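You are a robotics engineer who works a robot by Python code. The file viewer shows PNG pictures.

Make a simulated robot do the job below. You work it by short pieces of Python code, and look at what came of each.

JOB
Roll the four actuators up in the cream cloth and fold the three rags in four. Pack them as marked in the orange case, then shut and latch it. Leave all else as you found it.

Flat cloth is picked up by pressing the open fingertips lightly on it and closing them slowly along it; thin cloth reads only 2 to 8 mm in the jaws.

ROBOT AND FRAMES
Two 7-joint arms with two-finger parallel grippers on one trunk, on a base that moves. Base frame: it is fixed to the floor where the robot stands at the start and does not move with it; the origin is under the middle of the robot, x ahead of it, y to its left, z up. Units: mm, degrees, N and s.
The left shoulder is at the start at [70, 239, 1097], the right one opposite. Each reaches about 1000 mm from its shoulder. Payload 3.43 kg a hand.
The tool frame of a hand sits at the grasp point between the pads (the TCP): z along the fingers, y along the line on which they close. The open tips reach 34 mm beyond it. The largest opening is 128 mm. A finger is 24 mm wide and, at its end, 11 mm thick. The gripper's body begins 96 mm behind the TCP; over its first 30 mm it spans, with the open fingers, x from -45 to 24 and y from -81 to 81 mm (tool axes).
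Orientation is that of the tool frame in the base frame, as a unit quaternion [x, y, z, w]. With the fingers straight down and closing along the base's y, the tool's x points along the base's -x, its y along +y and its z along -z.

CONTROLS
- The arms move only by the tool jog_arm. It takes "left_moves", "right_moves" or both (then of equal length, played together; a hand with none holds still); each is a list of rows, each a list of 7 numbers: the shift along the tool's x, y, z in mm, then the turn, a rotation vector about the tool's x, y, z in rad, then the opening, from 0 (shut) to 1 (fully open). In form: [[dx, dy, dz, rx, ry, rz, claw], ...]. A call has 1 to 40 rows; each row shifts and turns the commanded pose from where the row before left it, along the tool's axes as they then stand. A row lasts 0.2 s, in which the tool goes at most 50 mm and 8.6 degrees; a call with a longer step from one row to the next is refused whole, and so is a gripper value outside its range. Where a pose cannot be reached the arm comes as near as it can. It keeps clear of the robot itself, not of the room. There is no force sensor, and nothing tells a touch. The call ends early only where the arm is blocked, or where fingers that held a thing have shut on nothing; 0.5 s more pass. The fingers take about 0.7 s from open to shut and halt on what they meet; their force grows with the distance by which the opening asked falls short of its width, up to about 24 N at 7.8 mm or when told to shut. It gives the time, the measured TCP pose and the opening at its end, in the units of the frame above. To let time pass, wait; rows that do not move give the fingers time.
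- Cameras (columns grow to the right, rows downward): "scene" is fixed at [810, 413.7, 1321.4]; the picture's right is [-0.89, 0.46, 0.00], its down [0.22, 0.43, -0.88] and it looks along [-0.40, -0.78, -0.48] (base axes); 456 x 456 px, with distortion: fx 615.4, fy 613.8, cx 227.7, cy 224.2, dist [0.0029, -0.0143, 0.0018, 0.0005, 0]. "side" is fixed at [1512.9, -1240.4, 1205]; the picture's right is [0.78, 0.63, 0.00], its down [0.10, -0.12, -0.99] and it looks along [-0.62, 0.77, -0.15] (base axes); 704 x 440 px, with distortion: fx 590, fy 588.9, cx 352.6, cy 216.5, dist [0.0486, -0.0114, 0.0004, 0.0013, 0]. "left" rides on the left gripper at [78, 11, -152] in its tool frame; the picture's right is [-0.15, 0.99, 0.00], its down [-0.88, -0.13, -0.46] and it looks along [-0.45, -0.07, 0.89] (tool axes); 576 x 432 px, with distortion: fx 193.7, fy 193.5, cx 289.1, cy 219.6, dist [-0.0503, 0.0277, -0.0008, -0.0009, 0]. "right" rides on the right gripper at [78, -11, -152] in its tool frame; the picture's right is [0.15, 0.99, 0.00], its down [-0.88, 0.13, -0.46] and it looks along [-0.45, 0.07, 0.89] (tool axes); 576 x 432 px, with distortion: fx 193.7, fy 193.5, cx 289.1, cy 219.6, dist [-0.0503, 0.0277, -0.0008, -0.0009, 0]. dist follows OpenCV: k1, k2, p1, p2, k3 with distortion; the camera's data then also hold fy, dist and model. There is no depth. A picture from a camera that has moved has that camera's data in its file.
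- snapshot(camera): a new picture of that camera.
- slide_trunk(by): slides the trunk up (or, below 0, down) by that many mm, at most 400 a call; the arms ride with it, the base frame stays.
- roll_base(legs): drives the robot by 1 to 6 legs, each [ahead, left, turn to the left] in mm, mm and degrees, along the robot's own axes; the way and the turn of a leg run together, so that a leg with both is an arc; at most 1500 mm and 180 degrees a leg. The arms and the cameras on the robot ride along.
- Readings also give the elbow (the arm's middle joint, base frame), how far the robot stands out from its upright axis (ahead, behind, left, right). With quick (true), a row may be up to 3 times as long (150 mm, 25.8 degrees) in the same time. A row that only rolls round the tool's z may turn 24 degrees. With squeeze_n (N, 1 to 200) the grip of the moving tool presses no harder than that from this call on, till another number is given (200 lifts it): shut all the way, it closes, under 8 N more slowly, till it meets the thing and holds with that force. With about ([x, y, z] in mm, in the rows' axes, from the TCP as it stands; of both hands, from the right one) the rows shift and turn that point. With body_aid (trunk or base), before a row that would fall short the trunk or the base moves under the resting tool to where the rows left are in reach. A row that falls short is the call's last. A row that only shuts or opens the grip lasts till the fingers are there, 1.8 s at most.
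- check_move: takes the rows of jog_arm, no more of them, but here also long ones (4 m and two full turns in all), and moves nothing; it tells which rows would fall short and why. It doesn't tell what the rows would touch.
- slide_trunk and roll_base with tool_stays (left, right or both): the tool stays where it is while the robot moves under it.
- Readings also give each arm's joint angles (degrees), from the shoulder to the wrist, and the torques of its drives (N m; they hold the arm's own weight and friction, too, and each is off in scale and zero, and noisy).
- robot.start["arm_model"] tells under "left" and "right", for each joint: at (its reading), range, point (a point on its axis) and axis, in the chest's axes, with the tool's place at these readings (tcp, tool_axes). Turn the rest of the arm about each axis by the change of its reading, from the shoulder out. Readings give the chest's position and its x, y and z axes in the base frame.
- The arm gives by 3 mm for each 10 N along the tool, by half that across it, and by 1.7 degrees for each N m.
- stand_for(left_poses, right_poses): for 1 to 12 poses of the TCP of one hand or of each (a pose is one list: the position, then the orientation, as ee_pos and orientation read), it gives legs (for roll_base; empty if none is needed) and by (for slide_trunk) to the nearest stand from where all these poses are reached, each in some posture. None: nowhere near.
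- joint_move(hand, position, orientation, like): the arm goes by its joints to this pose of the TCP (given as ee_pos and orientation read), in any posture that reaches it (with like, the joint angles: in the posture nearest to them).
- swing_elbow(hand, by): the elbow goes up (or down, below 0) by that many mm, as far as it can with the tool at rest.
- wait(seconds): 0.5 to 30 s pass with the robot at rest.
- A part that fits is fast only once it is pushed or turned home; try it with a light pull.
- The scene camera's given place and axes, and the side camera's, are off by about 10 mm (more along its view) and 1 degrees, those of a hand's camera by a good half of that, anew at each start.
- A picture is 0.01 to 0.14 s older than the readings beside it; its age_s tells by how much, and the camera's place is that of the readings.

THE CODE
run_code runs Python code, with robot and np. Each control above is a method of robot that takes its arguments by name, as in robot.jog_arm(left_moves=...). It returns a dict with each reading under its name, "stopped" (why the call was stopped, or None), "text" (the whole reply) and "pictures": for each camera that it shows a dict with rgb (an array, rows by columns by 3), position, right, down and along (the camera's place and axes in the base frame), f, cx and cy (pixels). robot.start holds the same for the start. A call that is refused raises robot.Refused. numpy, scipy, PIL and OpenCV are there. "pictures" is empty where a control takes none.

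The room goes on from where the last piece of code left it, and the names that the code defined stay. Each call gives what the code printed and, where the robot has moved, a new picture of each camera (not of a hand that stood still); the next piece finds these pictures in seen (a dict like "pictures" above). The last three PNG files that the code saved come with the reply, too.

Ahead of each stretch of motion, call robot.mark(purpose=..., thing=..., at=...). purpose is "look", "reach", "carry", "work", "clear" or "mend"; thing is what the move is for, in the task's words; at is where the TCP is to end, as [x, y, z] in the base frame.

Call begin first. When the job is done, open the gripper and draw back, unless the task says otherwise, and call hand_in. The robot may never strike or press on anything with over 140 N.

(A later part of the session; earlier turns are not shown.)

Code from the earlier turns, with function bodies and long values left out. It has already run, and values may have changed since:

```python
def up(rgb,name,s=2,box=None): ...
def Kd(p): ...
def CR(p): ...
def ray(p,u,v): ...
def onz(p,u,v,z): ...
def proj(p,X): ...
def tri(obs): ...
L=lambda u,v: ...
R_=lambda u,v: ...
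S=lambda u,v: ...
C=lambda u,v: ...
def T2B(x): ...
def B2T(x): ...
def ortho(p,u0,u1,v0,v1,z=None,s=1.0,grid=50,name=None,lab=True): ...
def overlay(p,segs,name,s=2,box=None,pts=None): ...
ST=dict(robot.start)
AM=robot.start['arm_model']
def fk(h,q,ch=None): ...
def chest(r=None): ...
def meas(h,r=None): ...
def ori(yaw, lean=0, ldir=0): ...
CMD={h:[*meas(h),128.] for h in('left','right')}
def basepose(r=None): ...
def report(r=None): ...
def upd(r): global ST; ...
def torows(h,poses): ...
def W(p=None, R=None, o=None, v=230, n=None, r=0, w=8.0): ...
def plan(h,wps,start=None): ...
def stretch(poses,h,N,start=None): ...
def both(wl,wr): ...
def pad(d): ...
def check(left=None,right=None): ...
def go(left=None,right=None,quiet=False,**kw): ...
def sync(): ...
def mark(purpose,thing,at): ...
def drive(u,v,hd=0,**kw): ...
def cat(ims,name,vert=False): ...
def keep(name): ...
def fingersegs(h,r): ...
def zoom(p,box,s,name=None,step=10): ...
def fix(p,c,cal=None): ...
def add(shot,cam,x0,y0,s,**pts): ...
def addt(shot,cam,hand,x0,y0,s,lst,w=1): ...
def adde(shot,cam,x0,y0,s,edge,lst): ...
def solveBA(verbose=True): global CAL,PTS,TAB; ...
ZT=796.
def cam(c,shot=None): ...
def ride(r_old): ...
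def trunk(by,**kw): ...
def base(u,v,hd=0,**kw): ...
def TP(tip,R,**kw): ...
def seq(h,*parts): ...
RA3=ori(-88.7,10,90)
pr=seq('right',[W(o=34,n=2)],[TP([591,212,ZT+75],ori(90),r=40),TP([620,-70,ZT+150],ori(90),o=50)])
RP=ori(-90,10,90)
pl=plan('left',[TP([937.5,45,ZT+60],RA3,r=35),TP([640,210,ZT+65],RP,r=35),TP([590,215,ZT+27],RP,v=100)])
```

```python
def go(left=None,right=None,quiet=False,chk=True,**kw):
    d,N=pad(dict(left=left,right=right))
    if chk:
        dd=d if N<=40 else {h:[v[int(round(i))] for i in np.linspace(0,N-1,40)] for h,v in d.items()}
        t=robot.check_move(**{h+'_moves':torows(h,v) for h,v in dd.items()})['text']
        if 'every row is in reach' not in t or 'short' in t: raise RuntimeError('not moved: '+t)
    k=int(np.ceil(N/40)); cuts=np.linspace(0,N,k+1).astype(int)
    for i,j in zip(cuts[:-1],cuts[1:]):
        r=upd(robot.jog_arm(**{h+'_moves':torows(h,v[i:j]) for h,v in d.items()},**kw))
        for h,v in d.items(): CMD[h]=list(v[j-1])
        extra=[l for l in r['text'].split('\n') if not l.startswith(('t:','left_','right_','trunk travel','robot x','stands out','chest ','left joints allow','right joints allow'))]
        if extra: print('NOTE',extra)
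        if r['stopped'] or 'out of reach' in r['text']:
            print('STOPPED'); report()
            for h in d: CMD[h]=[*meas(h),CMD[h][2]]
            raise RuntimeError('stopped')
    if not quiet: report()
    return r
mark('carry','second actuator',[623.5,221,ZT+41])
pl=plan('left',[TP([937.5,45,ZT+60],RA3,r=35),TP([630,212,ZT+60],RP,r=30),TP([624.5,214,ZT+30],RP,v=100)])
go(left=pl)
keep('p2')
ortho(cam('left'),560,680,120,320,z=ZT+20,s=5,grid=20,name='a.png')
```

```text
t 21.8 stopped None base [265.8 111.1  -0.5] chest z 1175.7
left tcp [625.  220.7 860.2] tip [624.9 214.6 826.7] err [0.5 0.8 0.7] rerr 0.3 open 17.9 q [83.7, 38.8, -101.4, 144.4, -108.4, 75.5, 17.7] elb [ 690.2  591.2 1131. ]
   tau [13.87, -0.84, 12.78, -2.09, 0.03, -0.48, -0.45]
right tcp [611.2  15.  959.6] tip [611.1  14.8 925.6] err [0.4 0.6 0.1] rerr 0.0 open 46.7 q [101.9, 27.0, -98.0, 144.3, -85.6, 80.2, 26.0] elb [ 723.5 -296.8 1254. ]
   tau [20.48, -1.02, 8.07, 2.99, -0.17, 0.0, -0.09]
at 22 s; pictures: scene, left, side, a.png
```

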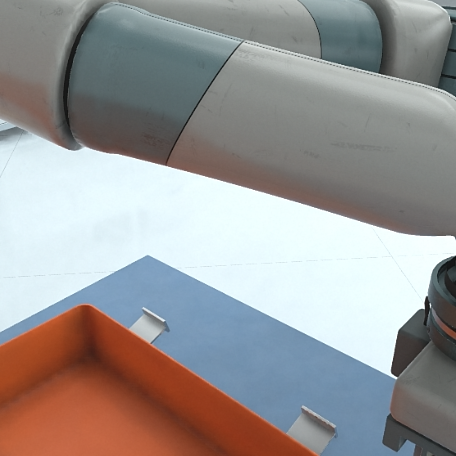

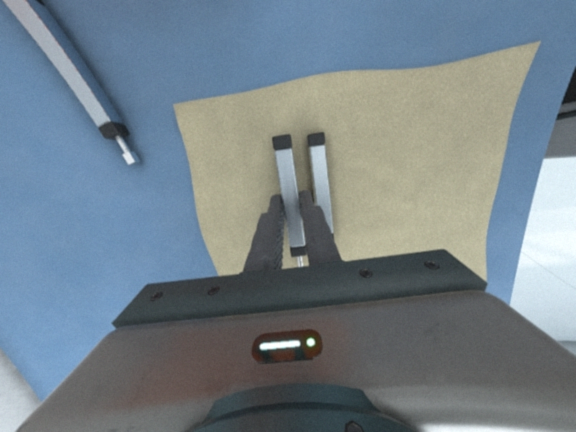

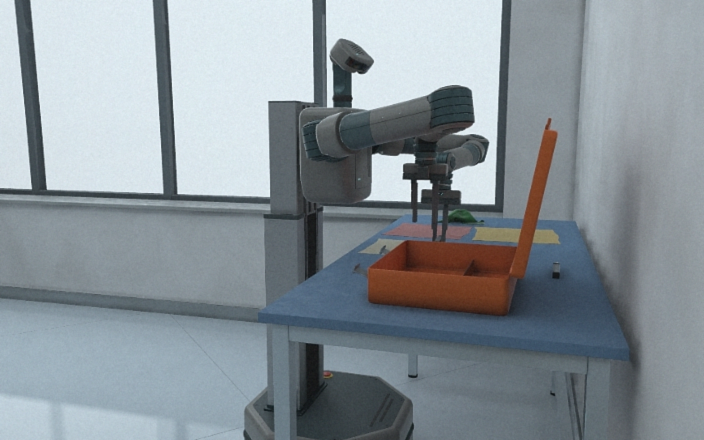

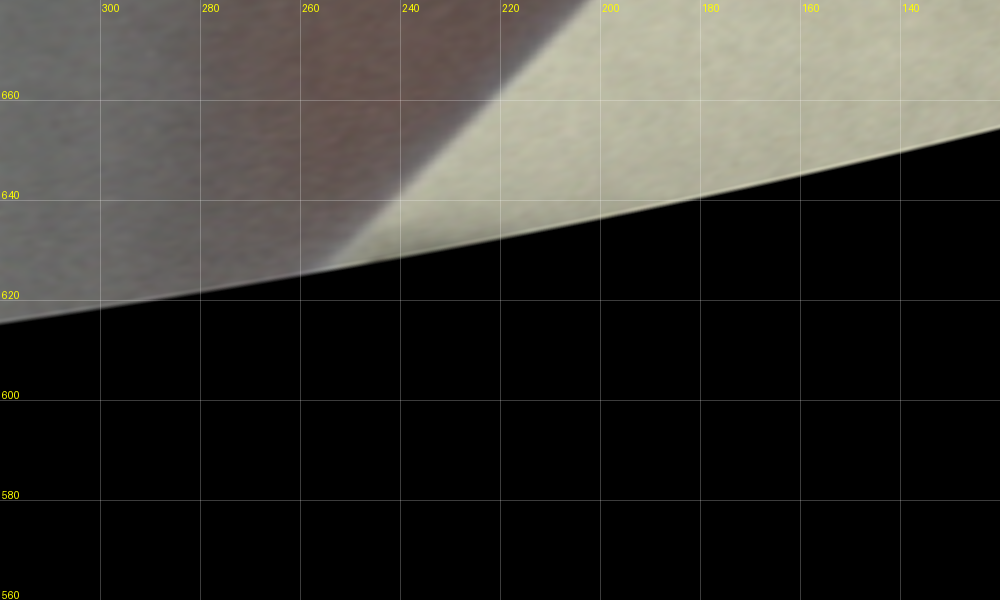

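```python
keep('p2')
def snap(c):
    r=robot.snapshot(camera=c); return fix(r['pictures'][c],c)
a=ortho(cam('left'),560,680,120,320,z=ZT+20,s=4,grid=20);b=ortho(cam('left'),560,680,120,320,z=ZT+42,s=4,grid=20);cat([a,b],'a.png')
```

```text
at 22 s; pictures: a.png
```

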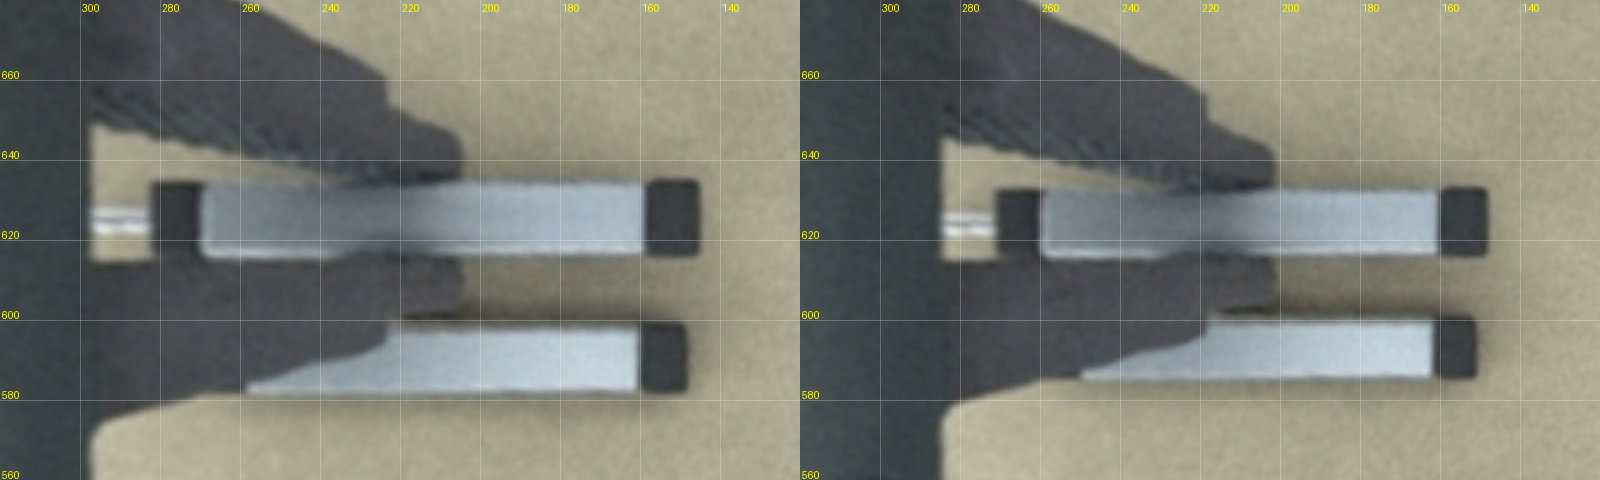

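```python
RA4=ori(-92.1,10,90)
go(left=seq('left',[TP([624.3,213.5,ZT+7.5],RP,v=80)],[W(o=24,n=2)]),quiet=True)
mark('reach','third actuator',[989.5,2,ZT+39])
pl=seq('left',[TP([626,213.5,ZT+45],RP,r=15,v=150),TP([720,190,ZT+70],RP,r=60),TP([985,30,ZT+55],RA4,o=44,r=25),TP([989.5,-4,ZT+25],RA4,v=150)])
go(left=pl)
a=ortho(snap('left'),940,1040,-100,100,z=ZT+18,s=4,grid=20,name='a.png')
```

```text
t 27.0 stopped None base [265.8 111.1  -0.5] chest z 1172.3
left tcp [988.8   1.3 856.2] tip [988.8  -4.7 822.7] err [-0.7 -0.6  1.7] rerr 0.2 open 44.1 q [84.4, -2.5, -93.5, 51.1, -86.5, 75.6, -38.8] elb [ 761.3  296.2 1129. ]
   tau [22.54, -1.68, 12.98, -3.36, 0.06, -0.4, -0.4]
right tcp [611.2  13.8 959.4] tip [611.2  13.6 925.4] err [ 0.4 -0.6 -0.1] rerr 0.1 open 46.7 q [102.4, 27.0, -97.6, 144.4, -85.0, 80.3, 26.1] elb [ 722.6 -296.4 1253. ]
   tau [20.82, -1.34, 8.3, 3.2, -0.17, -0.04, -0.03]
at 27 s; pictures: scene, left, side, a.png
```

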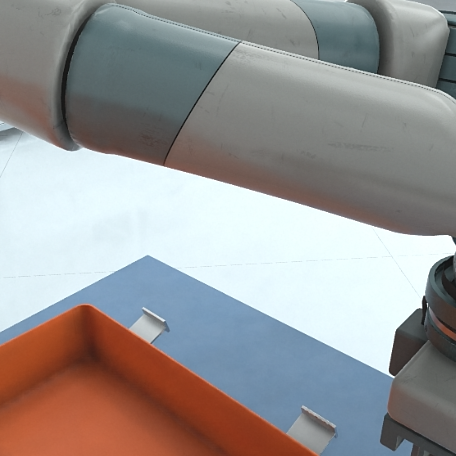

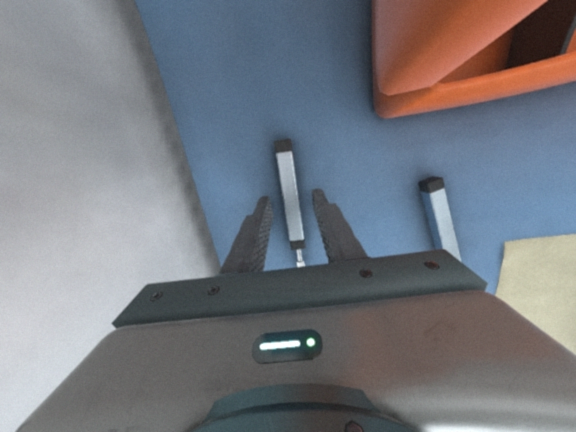

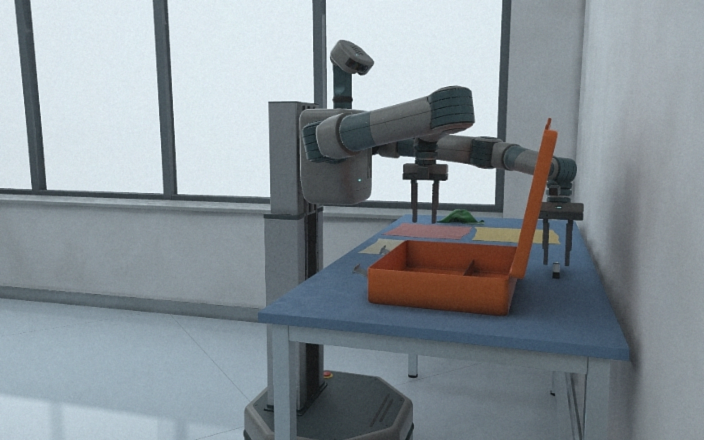

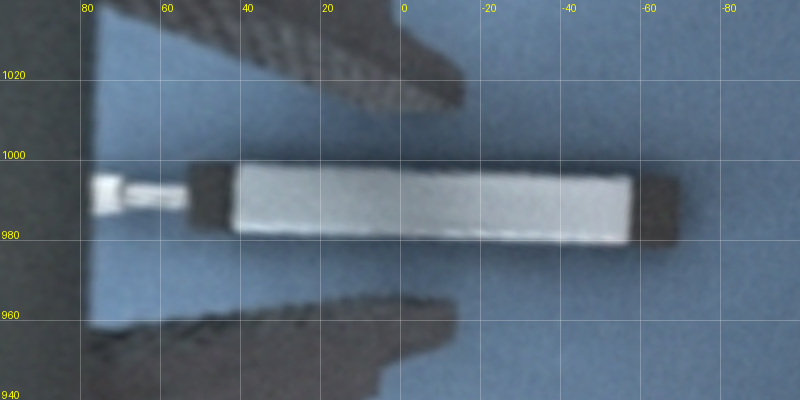

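```python
go(left=seq('left',[TP([989.8,-2,ZT+5],RA4,v=100)],[W(o=0,n=2)],[W(n=2)]))
assert 15<ST['left_opening']<21
mark('carry','third actuator',[624.5,221,ZT+61])
pl=plan('left',[TP([987,15,ZT+45],RA4,r=20),TP([940,70,ZT+65],RA4,r=40),TP([650,205,ZT+65],RP,r=30),TP([626,213.5,ZT+36],RP,v=100)])
go(left=pl)
s=snap('left')
a=ortho(s,560,680,120,320,z=ZT+20,s=4,grid=20);b=ortho(s,560,680,120,320,z=ZT+48,s=4,grid=20);cat([a,b],'a.png')
```

```text
t 29.3 stopped None base [265.8 111.1  -0.5] chest z 1172.3
left tcp [989.2   4.4 836.9] tip [989.4  -1.5 803.4] err [-0.6  0.5  2.4] rerr 0.3 open 17.9 q [83.0, -2.4, -94.1, 50.8, -87.4, 74.2, -39.2] elb [ 760.4  296.6 1118. ]
   tau [22.02, -2.79, 12.14, -3.15, 0.09, -0.26, -0.45]
right tcp [611.3  13.7 959.4] tip [611.2  13.6 925.4] err [ 0.5 -0.6 -0.1] rerr 0.1 open 46.7 q [102.4, 27.0, -97.6, 144.4, -85.0, 80.3, 26.1] elb [ 722.6 -296.4 1253. ]
   tau [20.7, -1.25, 8.26, 3.18, -0.15, -0.05, -0.03]
t 32.6 stopped None base [265.8 111.1  -0.5] chest z 1172.7
left tcp [627.1 220.3 866.6] tip [627.1 214.4 833.1] err [1.1 0.9 1.1] rerr 0.1 open 17.9 q [85.2, 38.5, -100.9, 144.5, -106.6, 75.6, 17.7] elb [ 692.   590.4 1137. ]
   tau [13.83, -0.67, 12.04, -1.8, -0.12, -0.45, -0.48]
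right tcp [611.2  15.  959.6] tip [611.1  14.8 925.6] err [0.4 0.6 0.1] rerr 0.0 open 46.7 q [102.3, 27.1, -97.7, 144.3, -85.1, 80.2, 25.9] elb [ 722.2 -297.4 1253. ]
   tau [21.04, -1.88, 8.35, 3.16, -0.14, -0.06, -0.04]
at 33 s; pictures: scene, left, side, a.png
```

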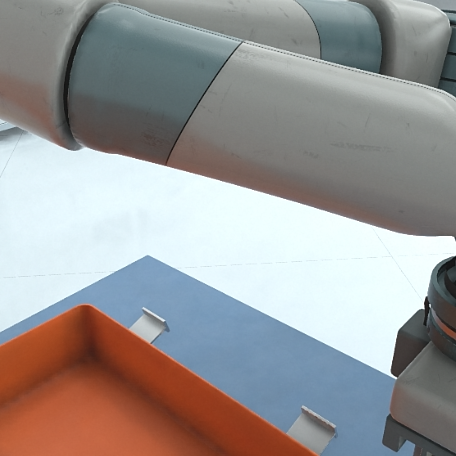

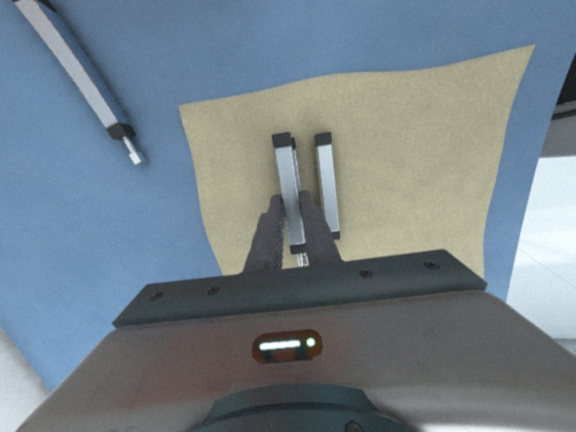

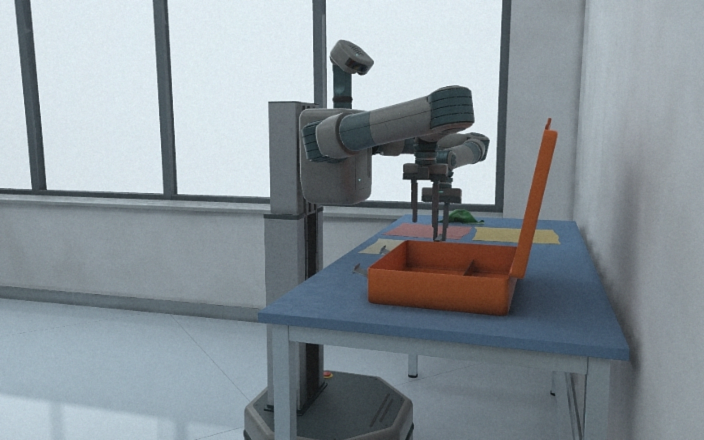

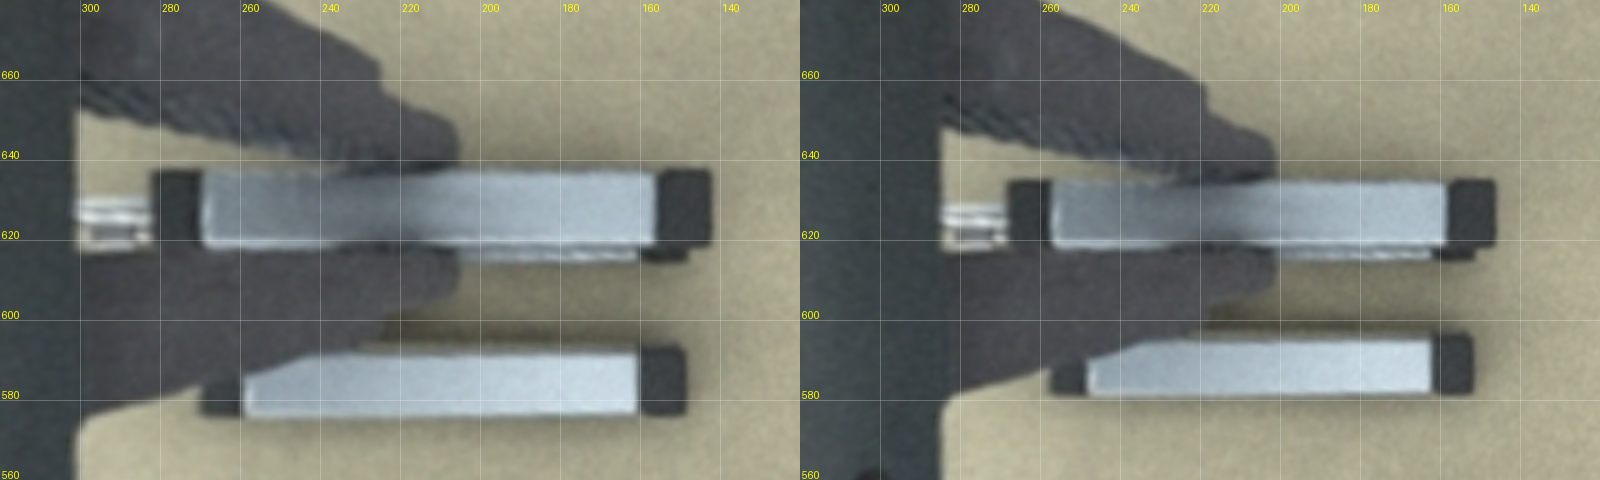

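```python
go(left=seq('left',[TP([623,214.5,ZT+26.8],RP,v=60)],[W(o=28,n=2)]),quiet=True)
mark('reach','fourth actuator',[818.5,61,ZT+39])
pl=seq('left',[TP([634,214.5,ZT+70],RP,r=15,v=150),TP([730,400,ZT+100],ori(-90),o=44)])
pl=seq('left',[TP([624,214.5,ZT+34],RP,n=1)],[TP([629,214.5,ZT+50],RP,r=8,v=120),TP([660,240,ZT+75],RP,r=30),TP([730,400,ZT+100],ori(-90),o=44)])
RA2=ori(103.9)
pr=seq('right',[W(n=2)],[TP([800,55,ZT+85],RA2,r=40),TP([818.5,60.5,ZT+28],RA2,v=150)])
go(left=pl,right=pr)
ortho(snap('right'),760,880,-30,170,z=ZT+18,s=4,grid=20,name='a.png')
```

```text
Traceback (most recent call last):
  File "code22", line 2, in <module>
    go(left=seq('left',[TP([623,214.5,ZT+26.8],RP,v=60)],[W(o=28,n=2)]),quiet=True)
    ~~^^^^^^^^^^^^^^^^^^^^^^^^^^^^^^^^^^^^^^^^^^^^^^^^^^^^^^^^^^^^^^^^^^^^^^^^^^^^^
  File "code18", line 7, in go
    if 'every row is in reach' not in t or 'short' in t: raise RuntimeError('not moved: '+t)
                                                         ^^^^^^^^^^^^^^^^^^^^^^^^^^^^^^^^^^^
RuntimeError: not moved: left hand would fall short: row 1 (row 1: joint 4 at its end (1 is at the shoulder); short by 10.0 mm and 0.0 degrees; the last pose is in reach with the trunk moved by 50.0 mm; with body_aid the robot looks for a place from which the rows are in reach)
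at 33 s; pictures: scene, side
```

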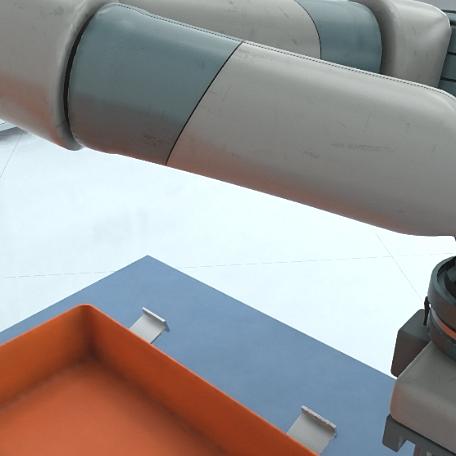

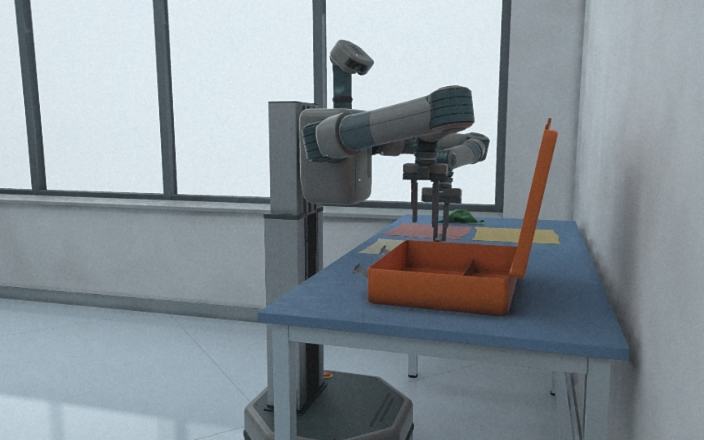

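```python
upd(robot.slide_trunk(by=70,tool_stays='both')); report()
for h in CMD: CMD[h]=[*meas(h),CMD[h][2]]
```

```text
t 33.2 stopped None base [265.8 111.1  -0.5] chest z 1176.7
left tcp [627.  220.4 866.4] tip [626.9 214.5 832.9] err [1.  1.  0.9] rerr 0.2 open 17.9 q [84.9, 38.5, -101.5, 144.3, -107.4, 75.4, 17.7] elb [ 692.6  589.1 1139. ]
   tau [14.34, -1.64, 11.97, -1.87, -0.12, -0.54, -0.42]
right tcp [611.1  14.9 959.3] tip [611.1  14.7 925.3] err [ 0.3  0.5 -0.2] rerr 0.1 open 46.7 q [101.9, 27.0, -98.2, 144.3, -85.8, 80.1, 26.0] elb [ 723.5 -296.8 1254. ]
   tau [20.93, -1.81, 8.17, 3.57, -0.17, -0.1, -0.03]
at 33 s; pictures: scene, side
```

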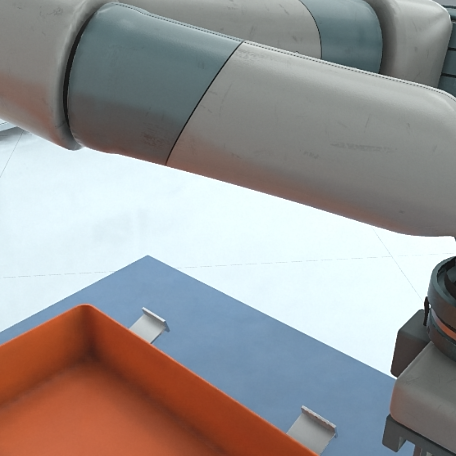

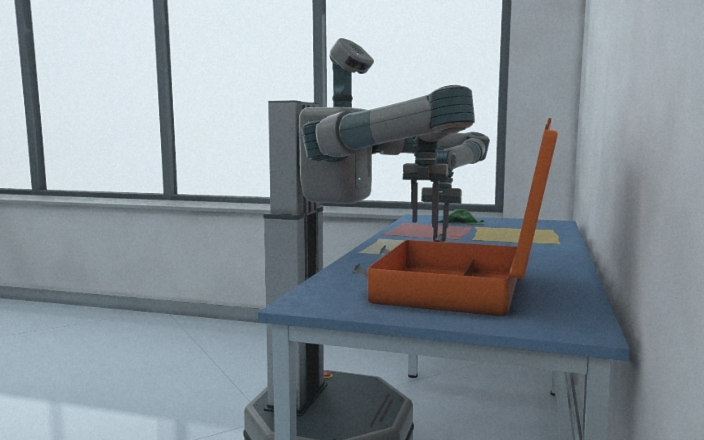

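```python
print(ST['text'][-700:])
upd(robot.slide_trunk(by=70,tool_stays='left')); sync(); report()
```

```text
eft_joint torques: [14.34, -1.64, 11.97, -1.87, -0.12, -0.54, -0.42]
left_elbow: [413.0, 810.0, 1139.0]
left hand out of reach, approached as far as the arm can: row 1
right_ee_pos: [558.5, 248.6, 959.3]
right_orientation: [0.556, 0.831, -0.003, 0.002]
right_opening: 46.7
right_joint angles: [101.9, 27.0, -98.2, 144.3, -85.8, 80.1, 26.0]
right_joint torques: [20.93, -1.81, 8.17, 3.57, -0.17, -0.1, -0.03]
right_elbow: [782.0, 4.0, 1254.0]
trunk travel left (down, up): [-657.0, 283.0]
robot x, y, heading: [202.7, 204.7, 22.1]
stands out: [540.0, 300.0, 560.0, 480.0]
chest position: [207.3, 206.6, 1176.7]
chest axes: [[0.9251, 0.3797, -0.0037], [-0.3797, 0.9251, -0.0003], [0.0033, 0.0017, 1.0]]
t 34.8 stopped None base [265.8 111.1  -0.5] chest z 1244.2
left tcp [627.1 220.1 865.9] tip [627.1 214.2 832.4] err [0. 0. 0.] rerr 0.0 open 17.9 q [77.2, 38.2, -106.5, 140.3, -118.2, 73.1, 16.1] elb [ 683.6  588.5 1157. ]
   tau [13.84, -0.53, 12.22, -0.57, -0.03, -0.41, -0.41]
right tcp [ 611.    14.8 1028.7] tip [610.9  14.7 994.7] err [0. 0. 0.] rerr 0.0 open 46.7 q [102.1, 27.0, -98.0, 144.3, -85.5, 80.1, 26.0] elb [ 723.5 -296.8 1323. ]
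   tau [21.43, -1.19, 8.46, 2.9, -0.1, 0.07, -0.08]
at 35 s; pictures: scene, right, side
```

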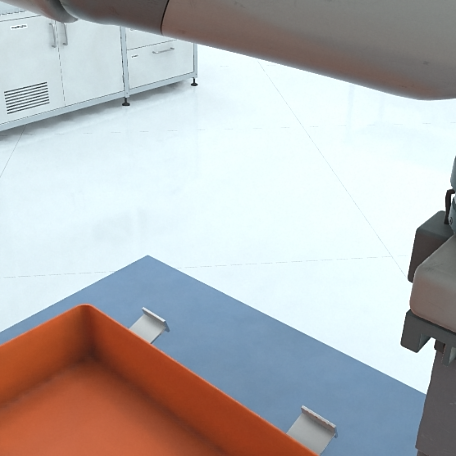

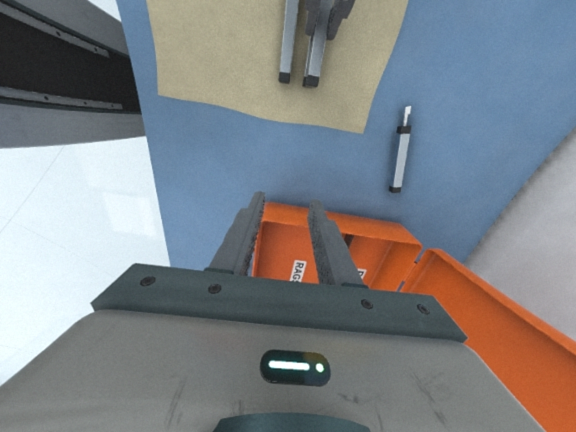

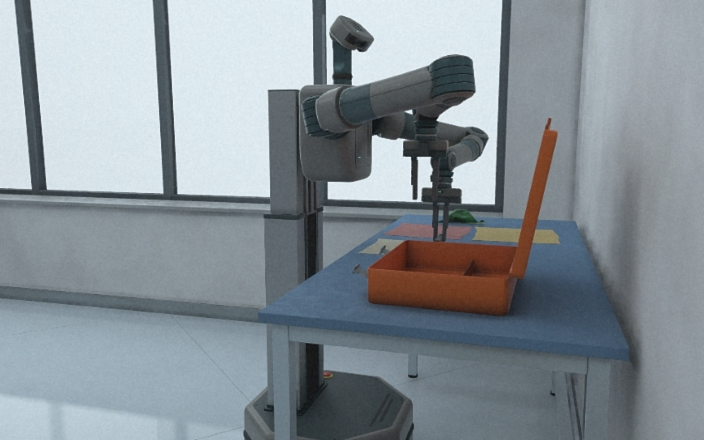

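```python
go(left=seq('left',[TP([623.6,215.5,ZT+27.7],RP,v=60)],[W(o=28,n=2)]))
mark('reach','fourth actuator',[818.5,61,ZT+39])
pl=seq('left',[TP([626,215.5,ZT+55],RP,r=8,v=120),TP([660,240,ZT+75],RP,r=30),TP([730,400,ZT+100],ori(-90),o=44)])
RA2=ori(103.9)
pr=seq('right',[W(n=2)],[TP([800,55,ZT+85],RA2,r=40),TP([818.5,60.5,ZT+28],RA2,v=150)])
go(left=pl,right=pr)
a=ortho(snap('right'),760,880,-30,170,z=ZT+18,s=4,grid=20)
b=ortho(snap('left'),560,680,120,320,z=ZT+38,s=4,grid=20);cat([a,b],'a.png')
```

```text
t 36.3 stopped None base [265.8 111.1  -0.5] chest z 1244.0
left tcp [624.  220.6 857.6] tip [623.9 214.8 824.1] err [ 0.4 -0.8  0.4] rerr 0.3 open 28.1 q [76.1, 38.2, -107.0, 140.1, -119.6, 73.0, 16.1] elb [ 681.8  589.2 1150. ]
   tau [13.72, -0.39, 12.01, -0.45, 0.05, -0.47, -0.48]
right tcp [ 611.    15.1 1029.3] tip [610.9  15.  995.3] err [0.  0.3 0.6] rerr 0.0 open 46.7 q [102.2, 27.0, -97.9, 144.3, -85.4, 80.1, 26.0] elb [ 722.6 -296.4 1324. ]
   tau [21.05, -1.74, 8.27, 3.18, -0.17, -0.03, -0.04]
t 39.1 stopped None base [265.8 111.1  -0.5] chest z 1245.5
left tcp [730.2 399.6 929.7] tip [730.2 399.6 895.7] err [ 0.2 -0.4 -0.3] rerr 0.1 open 44.8 q [91.9, 58.7, -106.7, 128.8, -99.0, 77.6, -18.9] elb [ 588.6  698.4 1245. ]
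   tau [12.66, -1.24, 13.96, -2.61, -0.01, -0.36, -0.43]
right tcp [818.5  61.4 858.3] tip [818.6  61.2 824.3] err [0.  0.9 0.3] rerr 0.3 open 46.7 q [85.8, 20.4, -107.9, 102.2, -98.7, 72.2, -20.5] elb [ 745.5 -251.8 1205. ]
   tau [27.82, -0.52, 10.35, 5.2, -0.17, -0.03, 0.0]
at 39 s; pictures: scene, right, left, side, a.png
```

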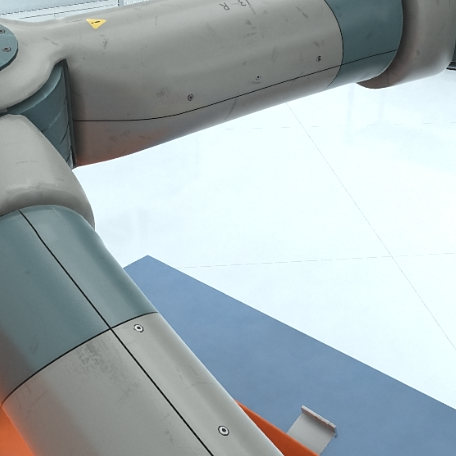

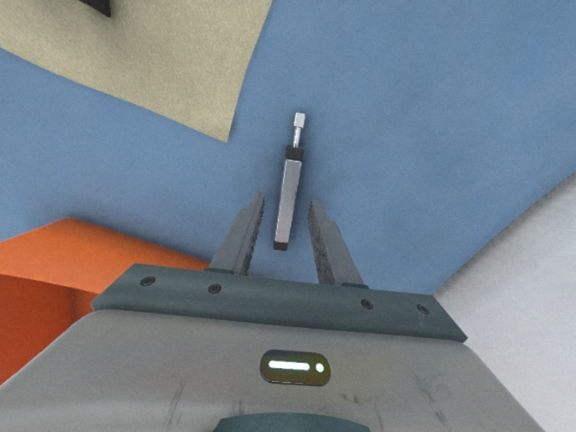

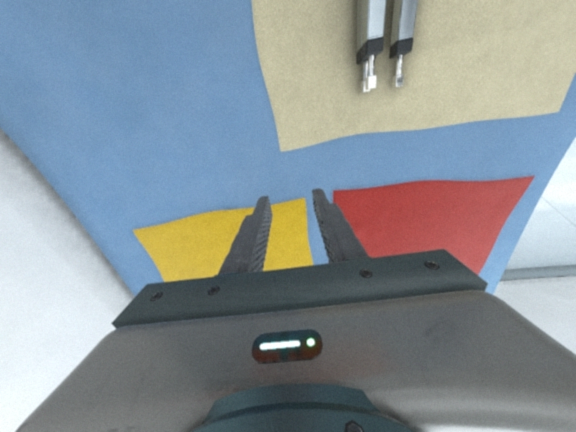

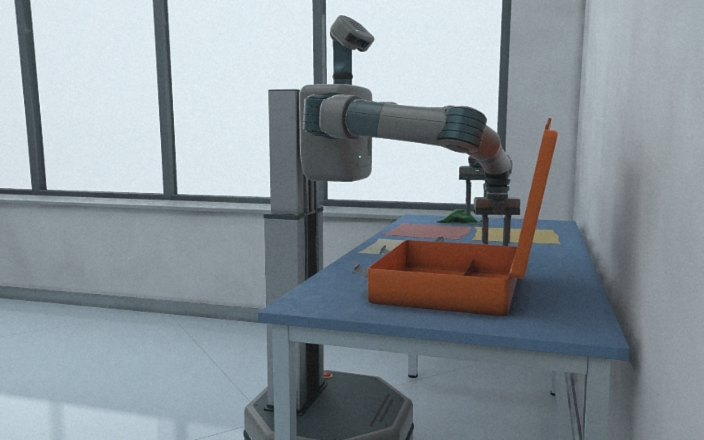

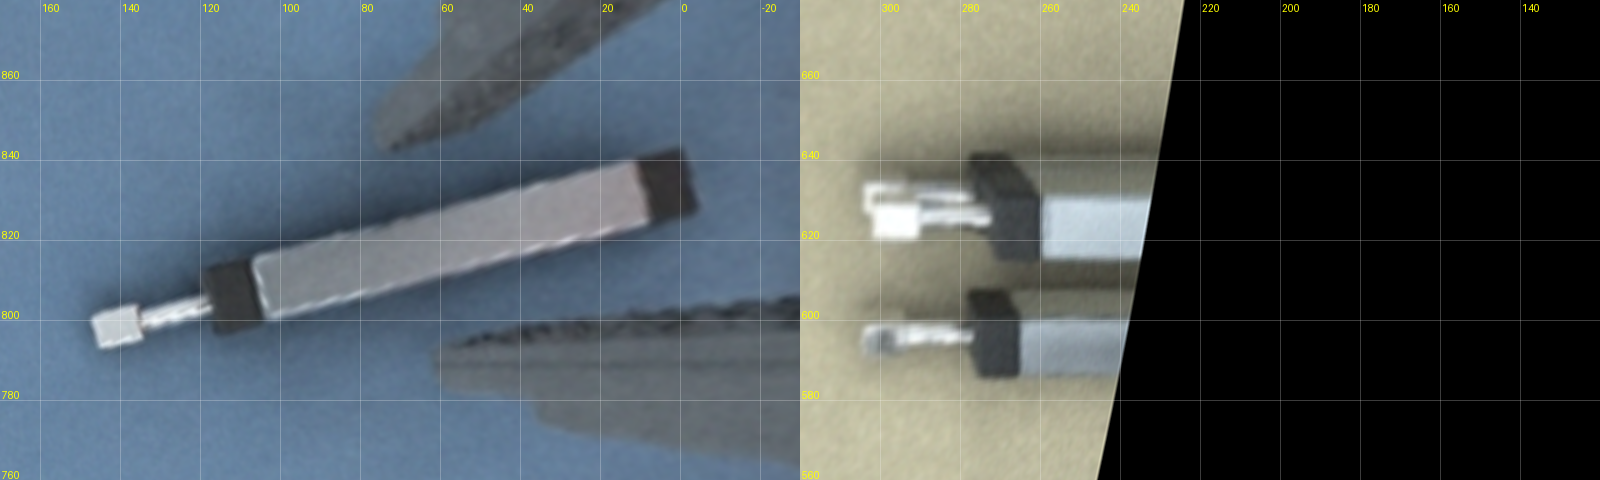

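```python
go(right=seq('right',[TP([819.3,59.8,ZT+6],RA2,v=100)],[W(o=0,n=2)],[W(n=2)]))
assert 15<ST['right_opening']<21
mark('carry','fourth actuator',[584.5,213,ZT+61])
pr=plan('right',[TP([812,65,ZT+72],RA2,r=30),TP([592,208,ZT+72],ori(90.5),r=20),TP([585,212,ZT+36],ori(90.5),v=100)])
go(right=pr)
s=snap('right')
a=ortho(s,550,670,120,320,z=ZT+20,s=4,grid=20);b=ortho(s,550,670,120,320,z=ZT+48,s=4,grid=20);cat([a,b],'a.png')
```

```text
t 41.6 stopped None base [265.8 111.1  -0.5] chest z 1245.5
left tcp [730.2 399.6 929.8] tip [730.2 399.6 895.8] err [ 0.2 -0.4 -0.2] rerr 0.1 open 44.8 q [91.9, 58.7, -106.7, 128.8, -99.0, 77.6, -18.9] elb [ 588.6  698.4 1245. ]
   tau [13.29, -1.71, 13.24, -2.34, -0.03, -0.42, -0.5]
right tcp [819.6  59.9 836.8] tip [819.7  59.8 802.8] err [0.3 0.1 0.8] rerr 0.3 open 17.9 q [83.9, 20.2, -108.7, 100.8, -100.5, 70.9, -20.9] elb [ 744.  -250.1 1191. ]
   tau [27.29, -1.42, 10.36, 5.21, -0.15, -0.07, -0.05]
t 44.1 stopped None base [265.8 111.1  -0.5] chest z 1247.0
left tcp [730.2 399.6 929.7] tip [730.2 399.6 895.7] err [ 0.2 -0.4 -0.3] rerr 0.1 open 44.8 q [91.8, 58.5, -106.7, 128.6, -99.1, 77.6, -18.8] elb [ 590.5  697.7 1246. ]
   tau [12.73, -1.1, 13.58, -2.59, 0.0, -0.41, -0.5]
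right tcp [585.2 212.3 866.4] tip [585.2 212.3 832.4] err [0.2 0.3 0.4] rerr 0.2 open 17.9 q [81.2, -3.8, -107.9, 120.5, -106.6, 80.0, 36.4] elb [ 754.5  -71.4 1172. ]
   tau [21.26, -3.01, 9.77, 6.22, -0.24, -0.13, 0.0]
at 44 s; pictures: scene, right, side, a.png
```

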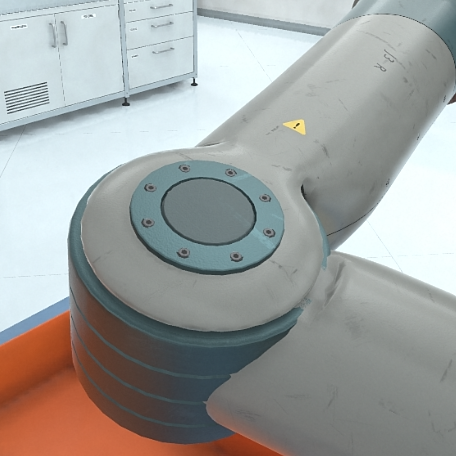

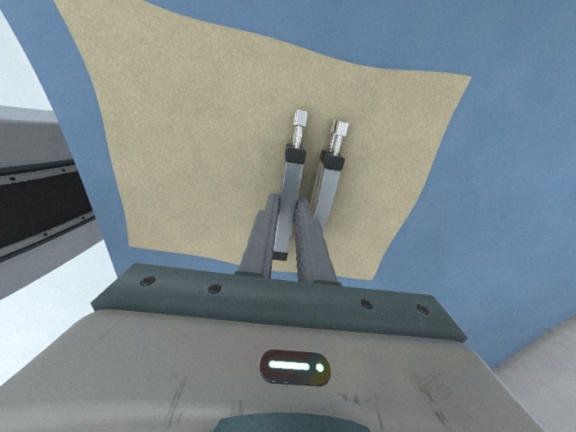

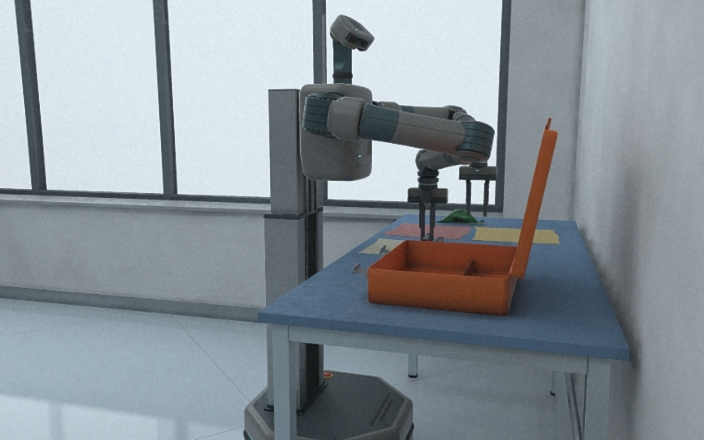

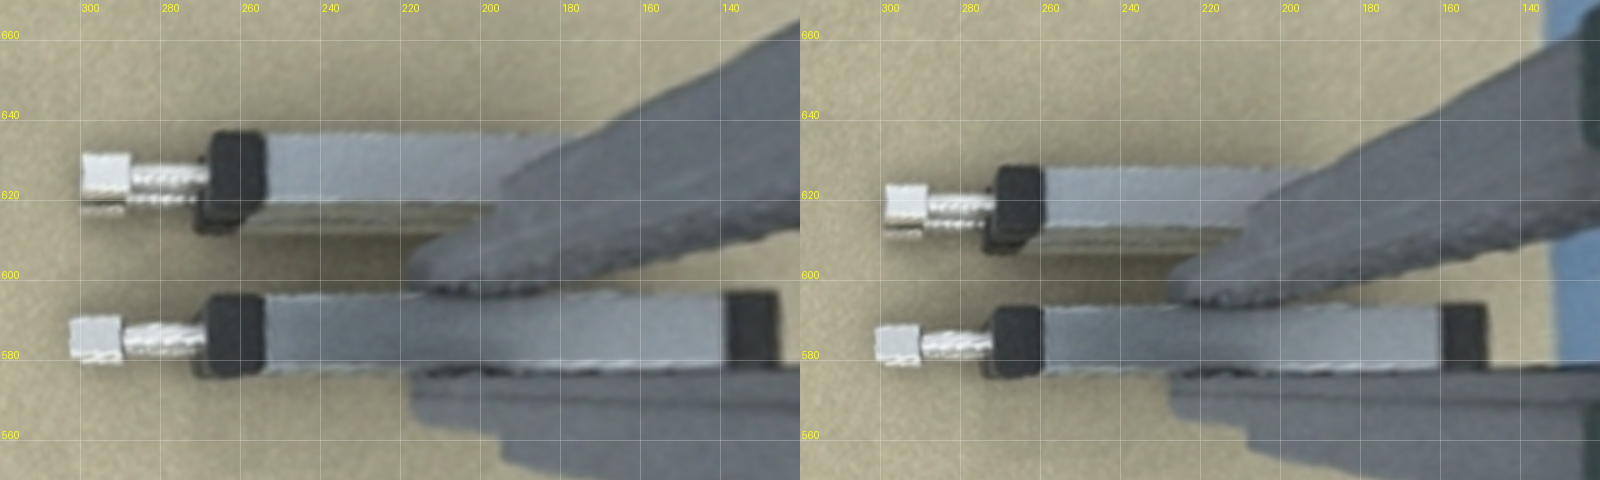

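```python
R90=ori(90.3)
go(right=seq('right',[TP([584.5,212,ZT+26.7],R90,v=60)],[W(o=24,n=1)],[W(n=1)]),quiet=True)
mark('work','four actuators',[604,210,ZT+41])
go(right=seq('right',[TP([584.5,212,ZT+48],R90,v=120)],[TP([603.5,210,ZT+52],R90,o=80,n=2)],[TP([603.5,210,ZT+7],R90,v=120)]))
s=snap('right');a=ortho(s,540,670,120,320,z=ZT+38,s=4,grid=20,name='a.png')
```

```text
t 46.3 stopped None base [265.7 111.   -0.5] chest z 1247.6
left tcp [728.9 399.6 929.7] tip [729.  399.5 895.7] err [-1.1 -0.4 -0.3] rerr 0.2 open 44.8 q [91.6, 58.4, -106.8, 128.3, -99.2, 77.4, -19.0] elb [ 590.5  697.7 1245. ]
   tau [12.93, -2.42, 13.85, -2.31, 0.1, -0.43, -0.53]
right tcp [604.6 211.9 850.6] tip [606.2 212.1 816.6] err [ 1.1  1.9 13.6] rerr 2.8 open 80.2 q [80.1, -3.1, -109.5, 118.4, -110.5, 79.9, 34.8] elb [ 753.1  -77.4 1164. ]
   tau [10.03, -0.81, -1.28, 3.26, 1.28, -1.3, -0.08]
at 46 s; pictures: scene, right, side, a.png
```

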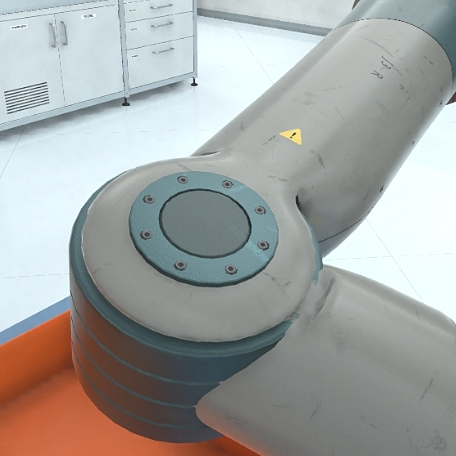

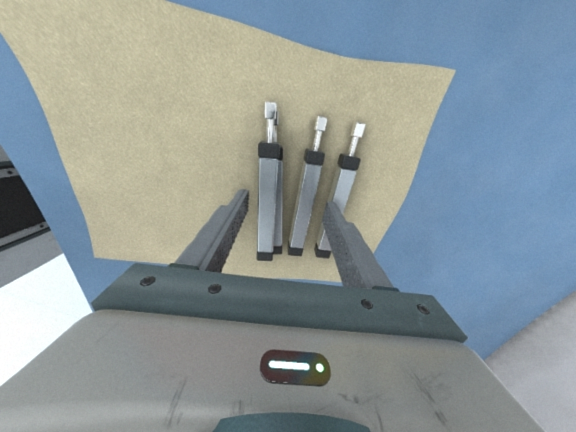

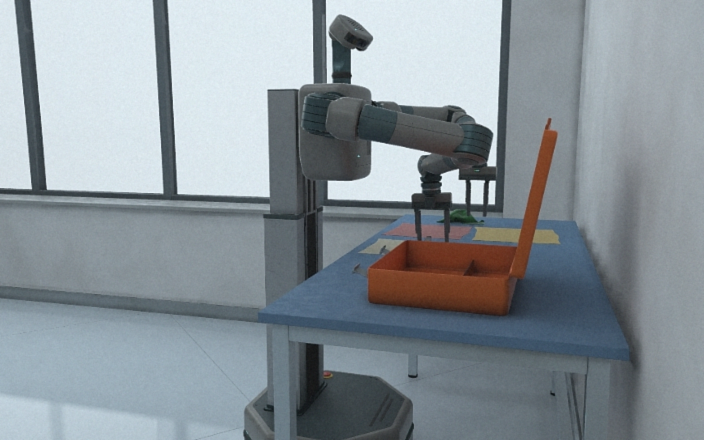

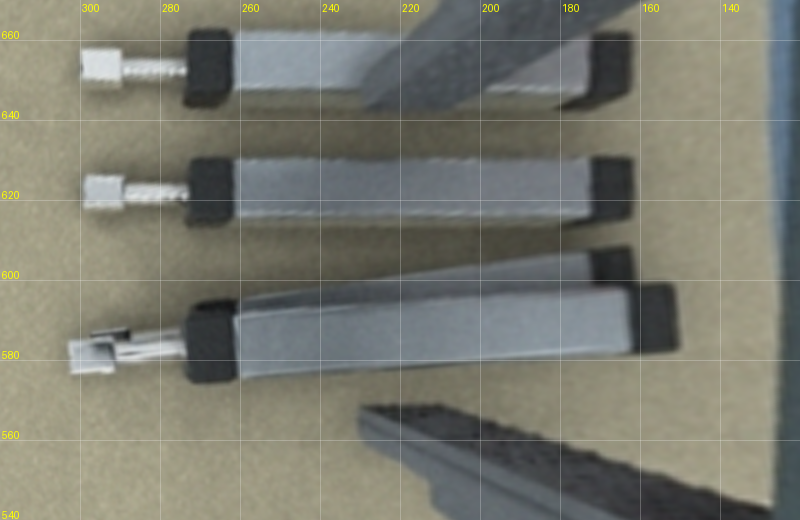

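```python
mark('mend','four actuators',[622,210,ZT+41])
go(right=seq('right',[TP([603.5,210,ZT+50],R90,v=120)]),quiet=True)
go(right=seq('right',[TP([622,210,ZT+50],R90,o=122,n=2)]))
s=snap('right');a=ortho(s,540,700,120,320,z=ZT+20,s=4,grid=20);b=ortho(s,540,700,120,320,z=ZT+38,s=4,grid=20);cat([a,b],'a.png')
```

```text
t 48.3 stopped None base [265.8 111.1  -0.5] chest z 1246.0
left tcp [730.2 399.7 929.9] tip [730.2 399.7 895.9] err [ 0.2 -0.3 -0.1] rerr 0.1 open 44.8 q [91.9, 58.5, -106.7, 128.7, -99.0, 77.6, -18.8] elb [ 589.5  698.1 1245. ]
   tau [12.9, -1.66, 13.7, -2.48, 0.03, -0.35, -0.45]
right tcp [622.2 209.9 880.6] tip [622.1 209.8 846.6] err [ 0.2 -0.1  0.6] rerr 0.3 open 122.4 q [83.4, -1.1, -105.8, 117.6, -103.3, 79.4, 30.2] elb [ 759.4  -90.8 1188. ]
   tau [23.14, -1.75, 10.1, 5.62, -0.15, -0.07, -0.09]
at 48 s; pictures: scene, right, side, a.png
```

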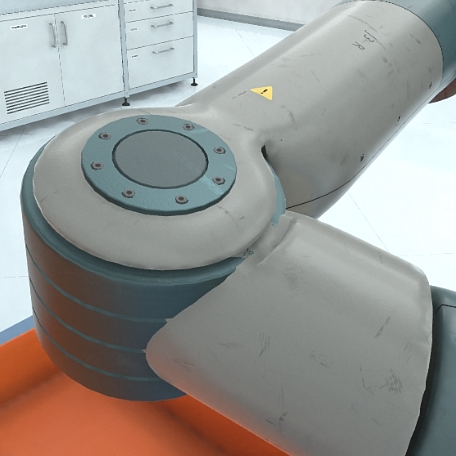

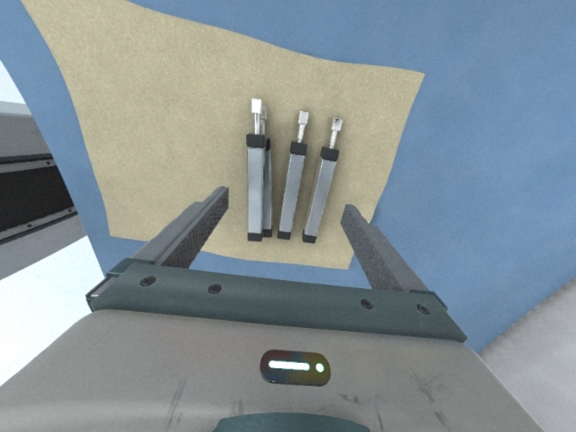

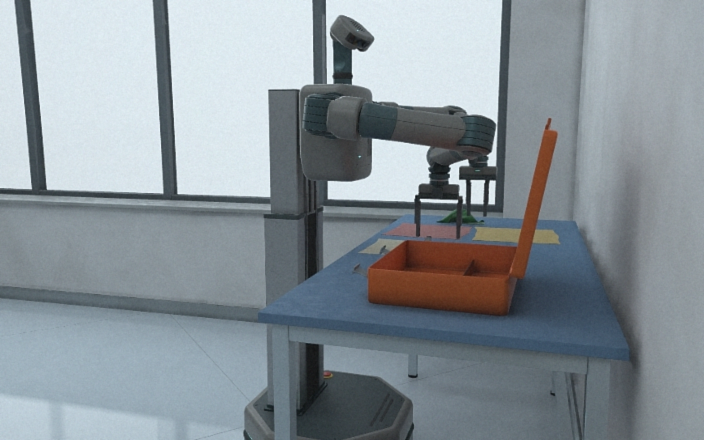

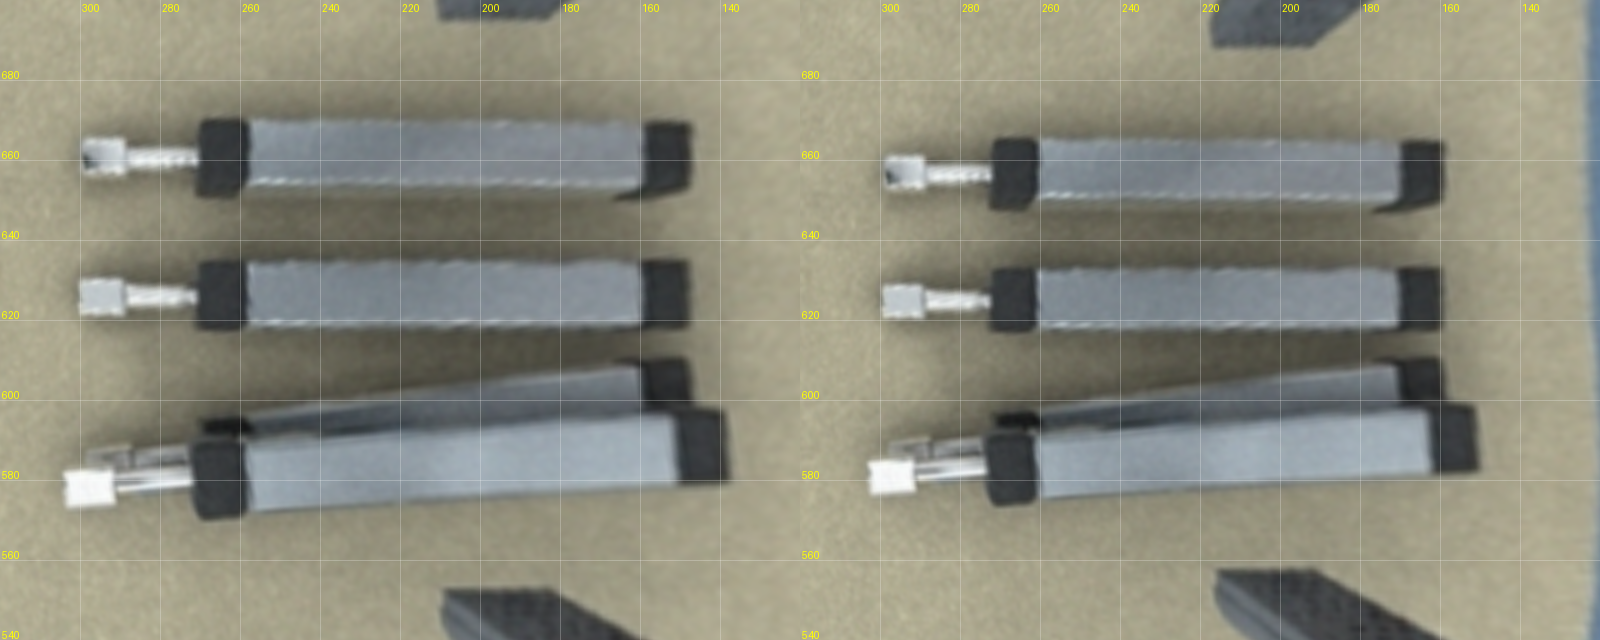

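```python
mark('work','four actuators',[609,210,ZT+41])
go(right=seq('right',[TP([622,210,ZT+7],R90,v=120)],[W(n=1)],[TP([609,210,ZT+7],R90,o=54,n=9)],[W(n=1)]))
s=snap('right');a=ortho(s,540,760,80,380,z=ZT+20,s=4,grid=20,name='a.png')
```

```text
t 51.5 stopped None base [265.8 111.1  -0.5] chest z 1246.0
left tcp [730.3 399.7 929.8] tip [730.3 399.7 895.8] err [ 0.3 -0.3 -0.2] rerr 0.1 open 44.8 q [91.9, 58.5, -106.7, 128.7, -99.0, 77.6, -18.8] elb [ 589.5  698.1 1245. ]
   tau [12.75, -1.82, 13.65, -2.43, -0.06, -0.3, -0.49]
right tcp [609.5 209.9 837.9] tip [609.4 209.8 803.9] err [ 0.5 -0.1  0.9] rerr 0.2 open 55.5 q [79.1, -2.0, -109.6, 116.4, -108.8, 78.3, 31.8] elb [ 753.2  -85.  1155. ]
   tau [22.26, -3.14, 9.86, 6.58, -0.01, -0.06, -0.06]
at 52 s; pictures: scene, right, side, a.png
```

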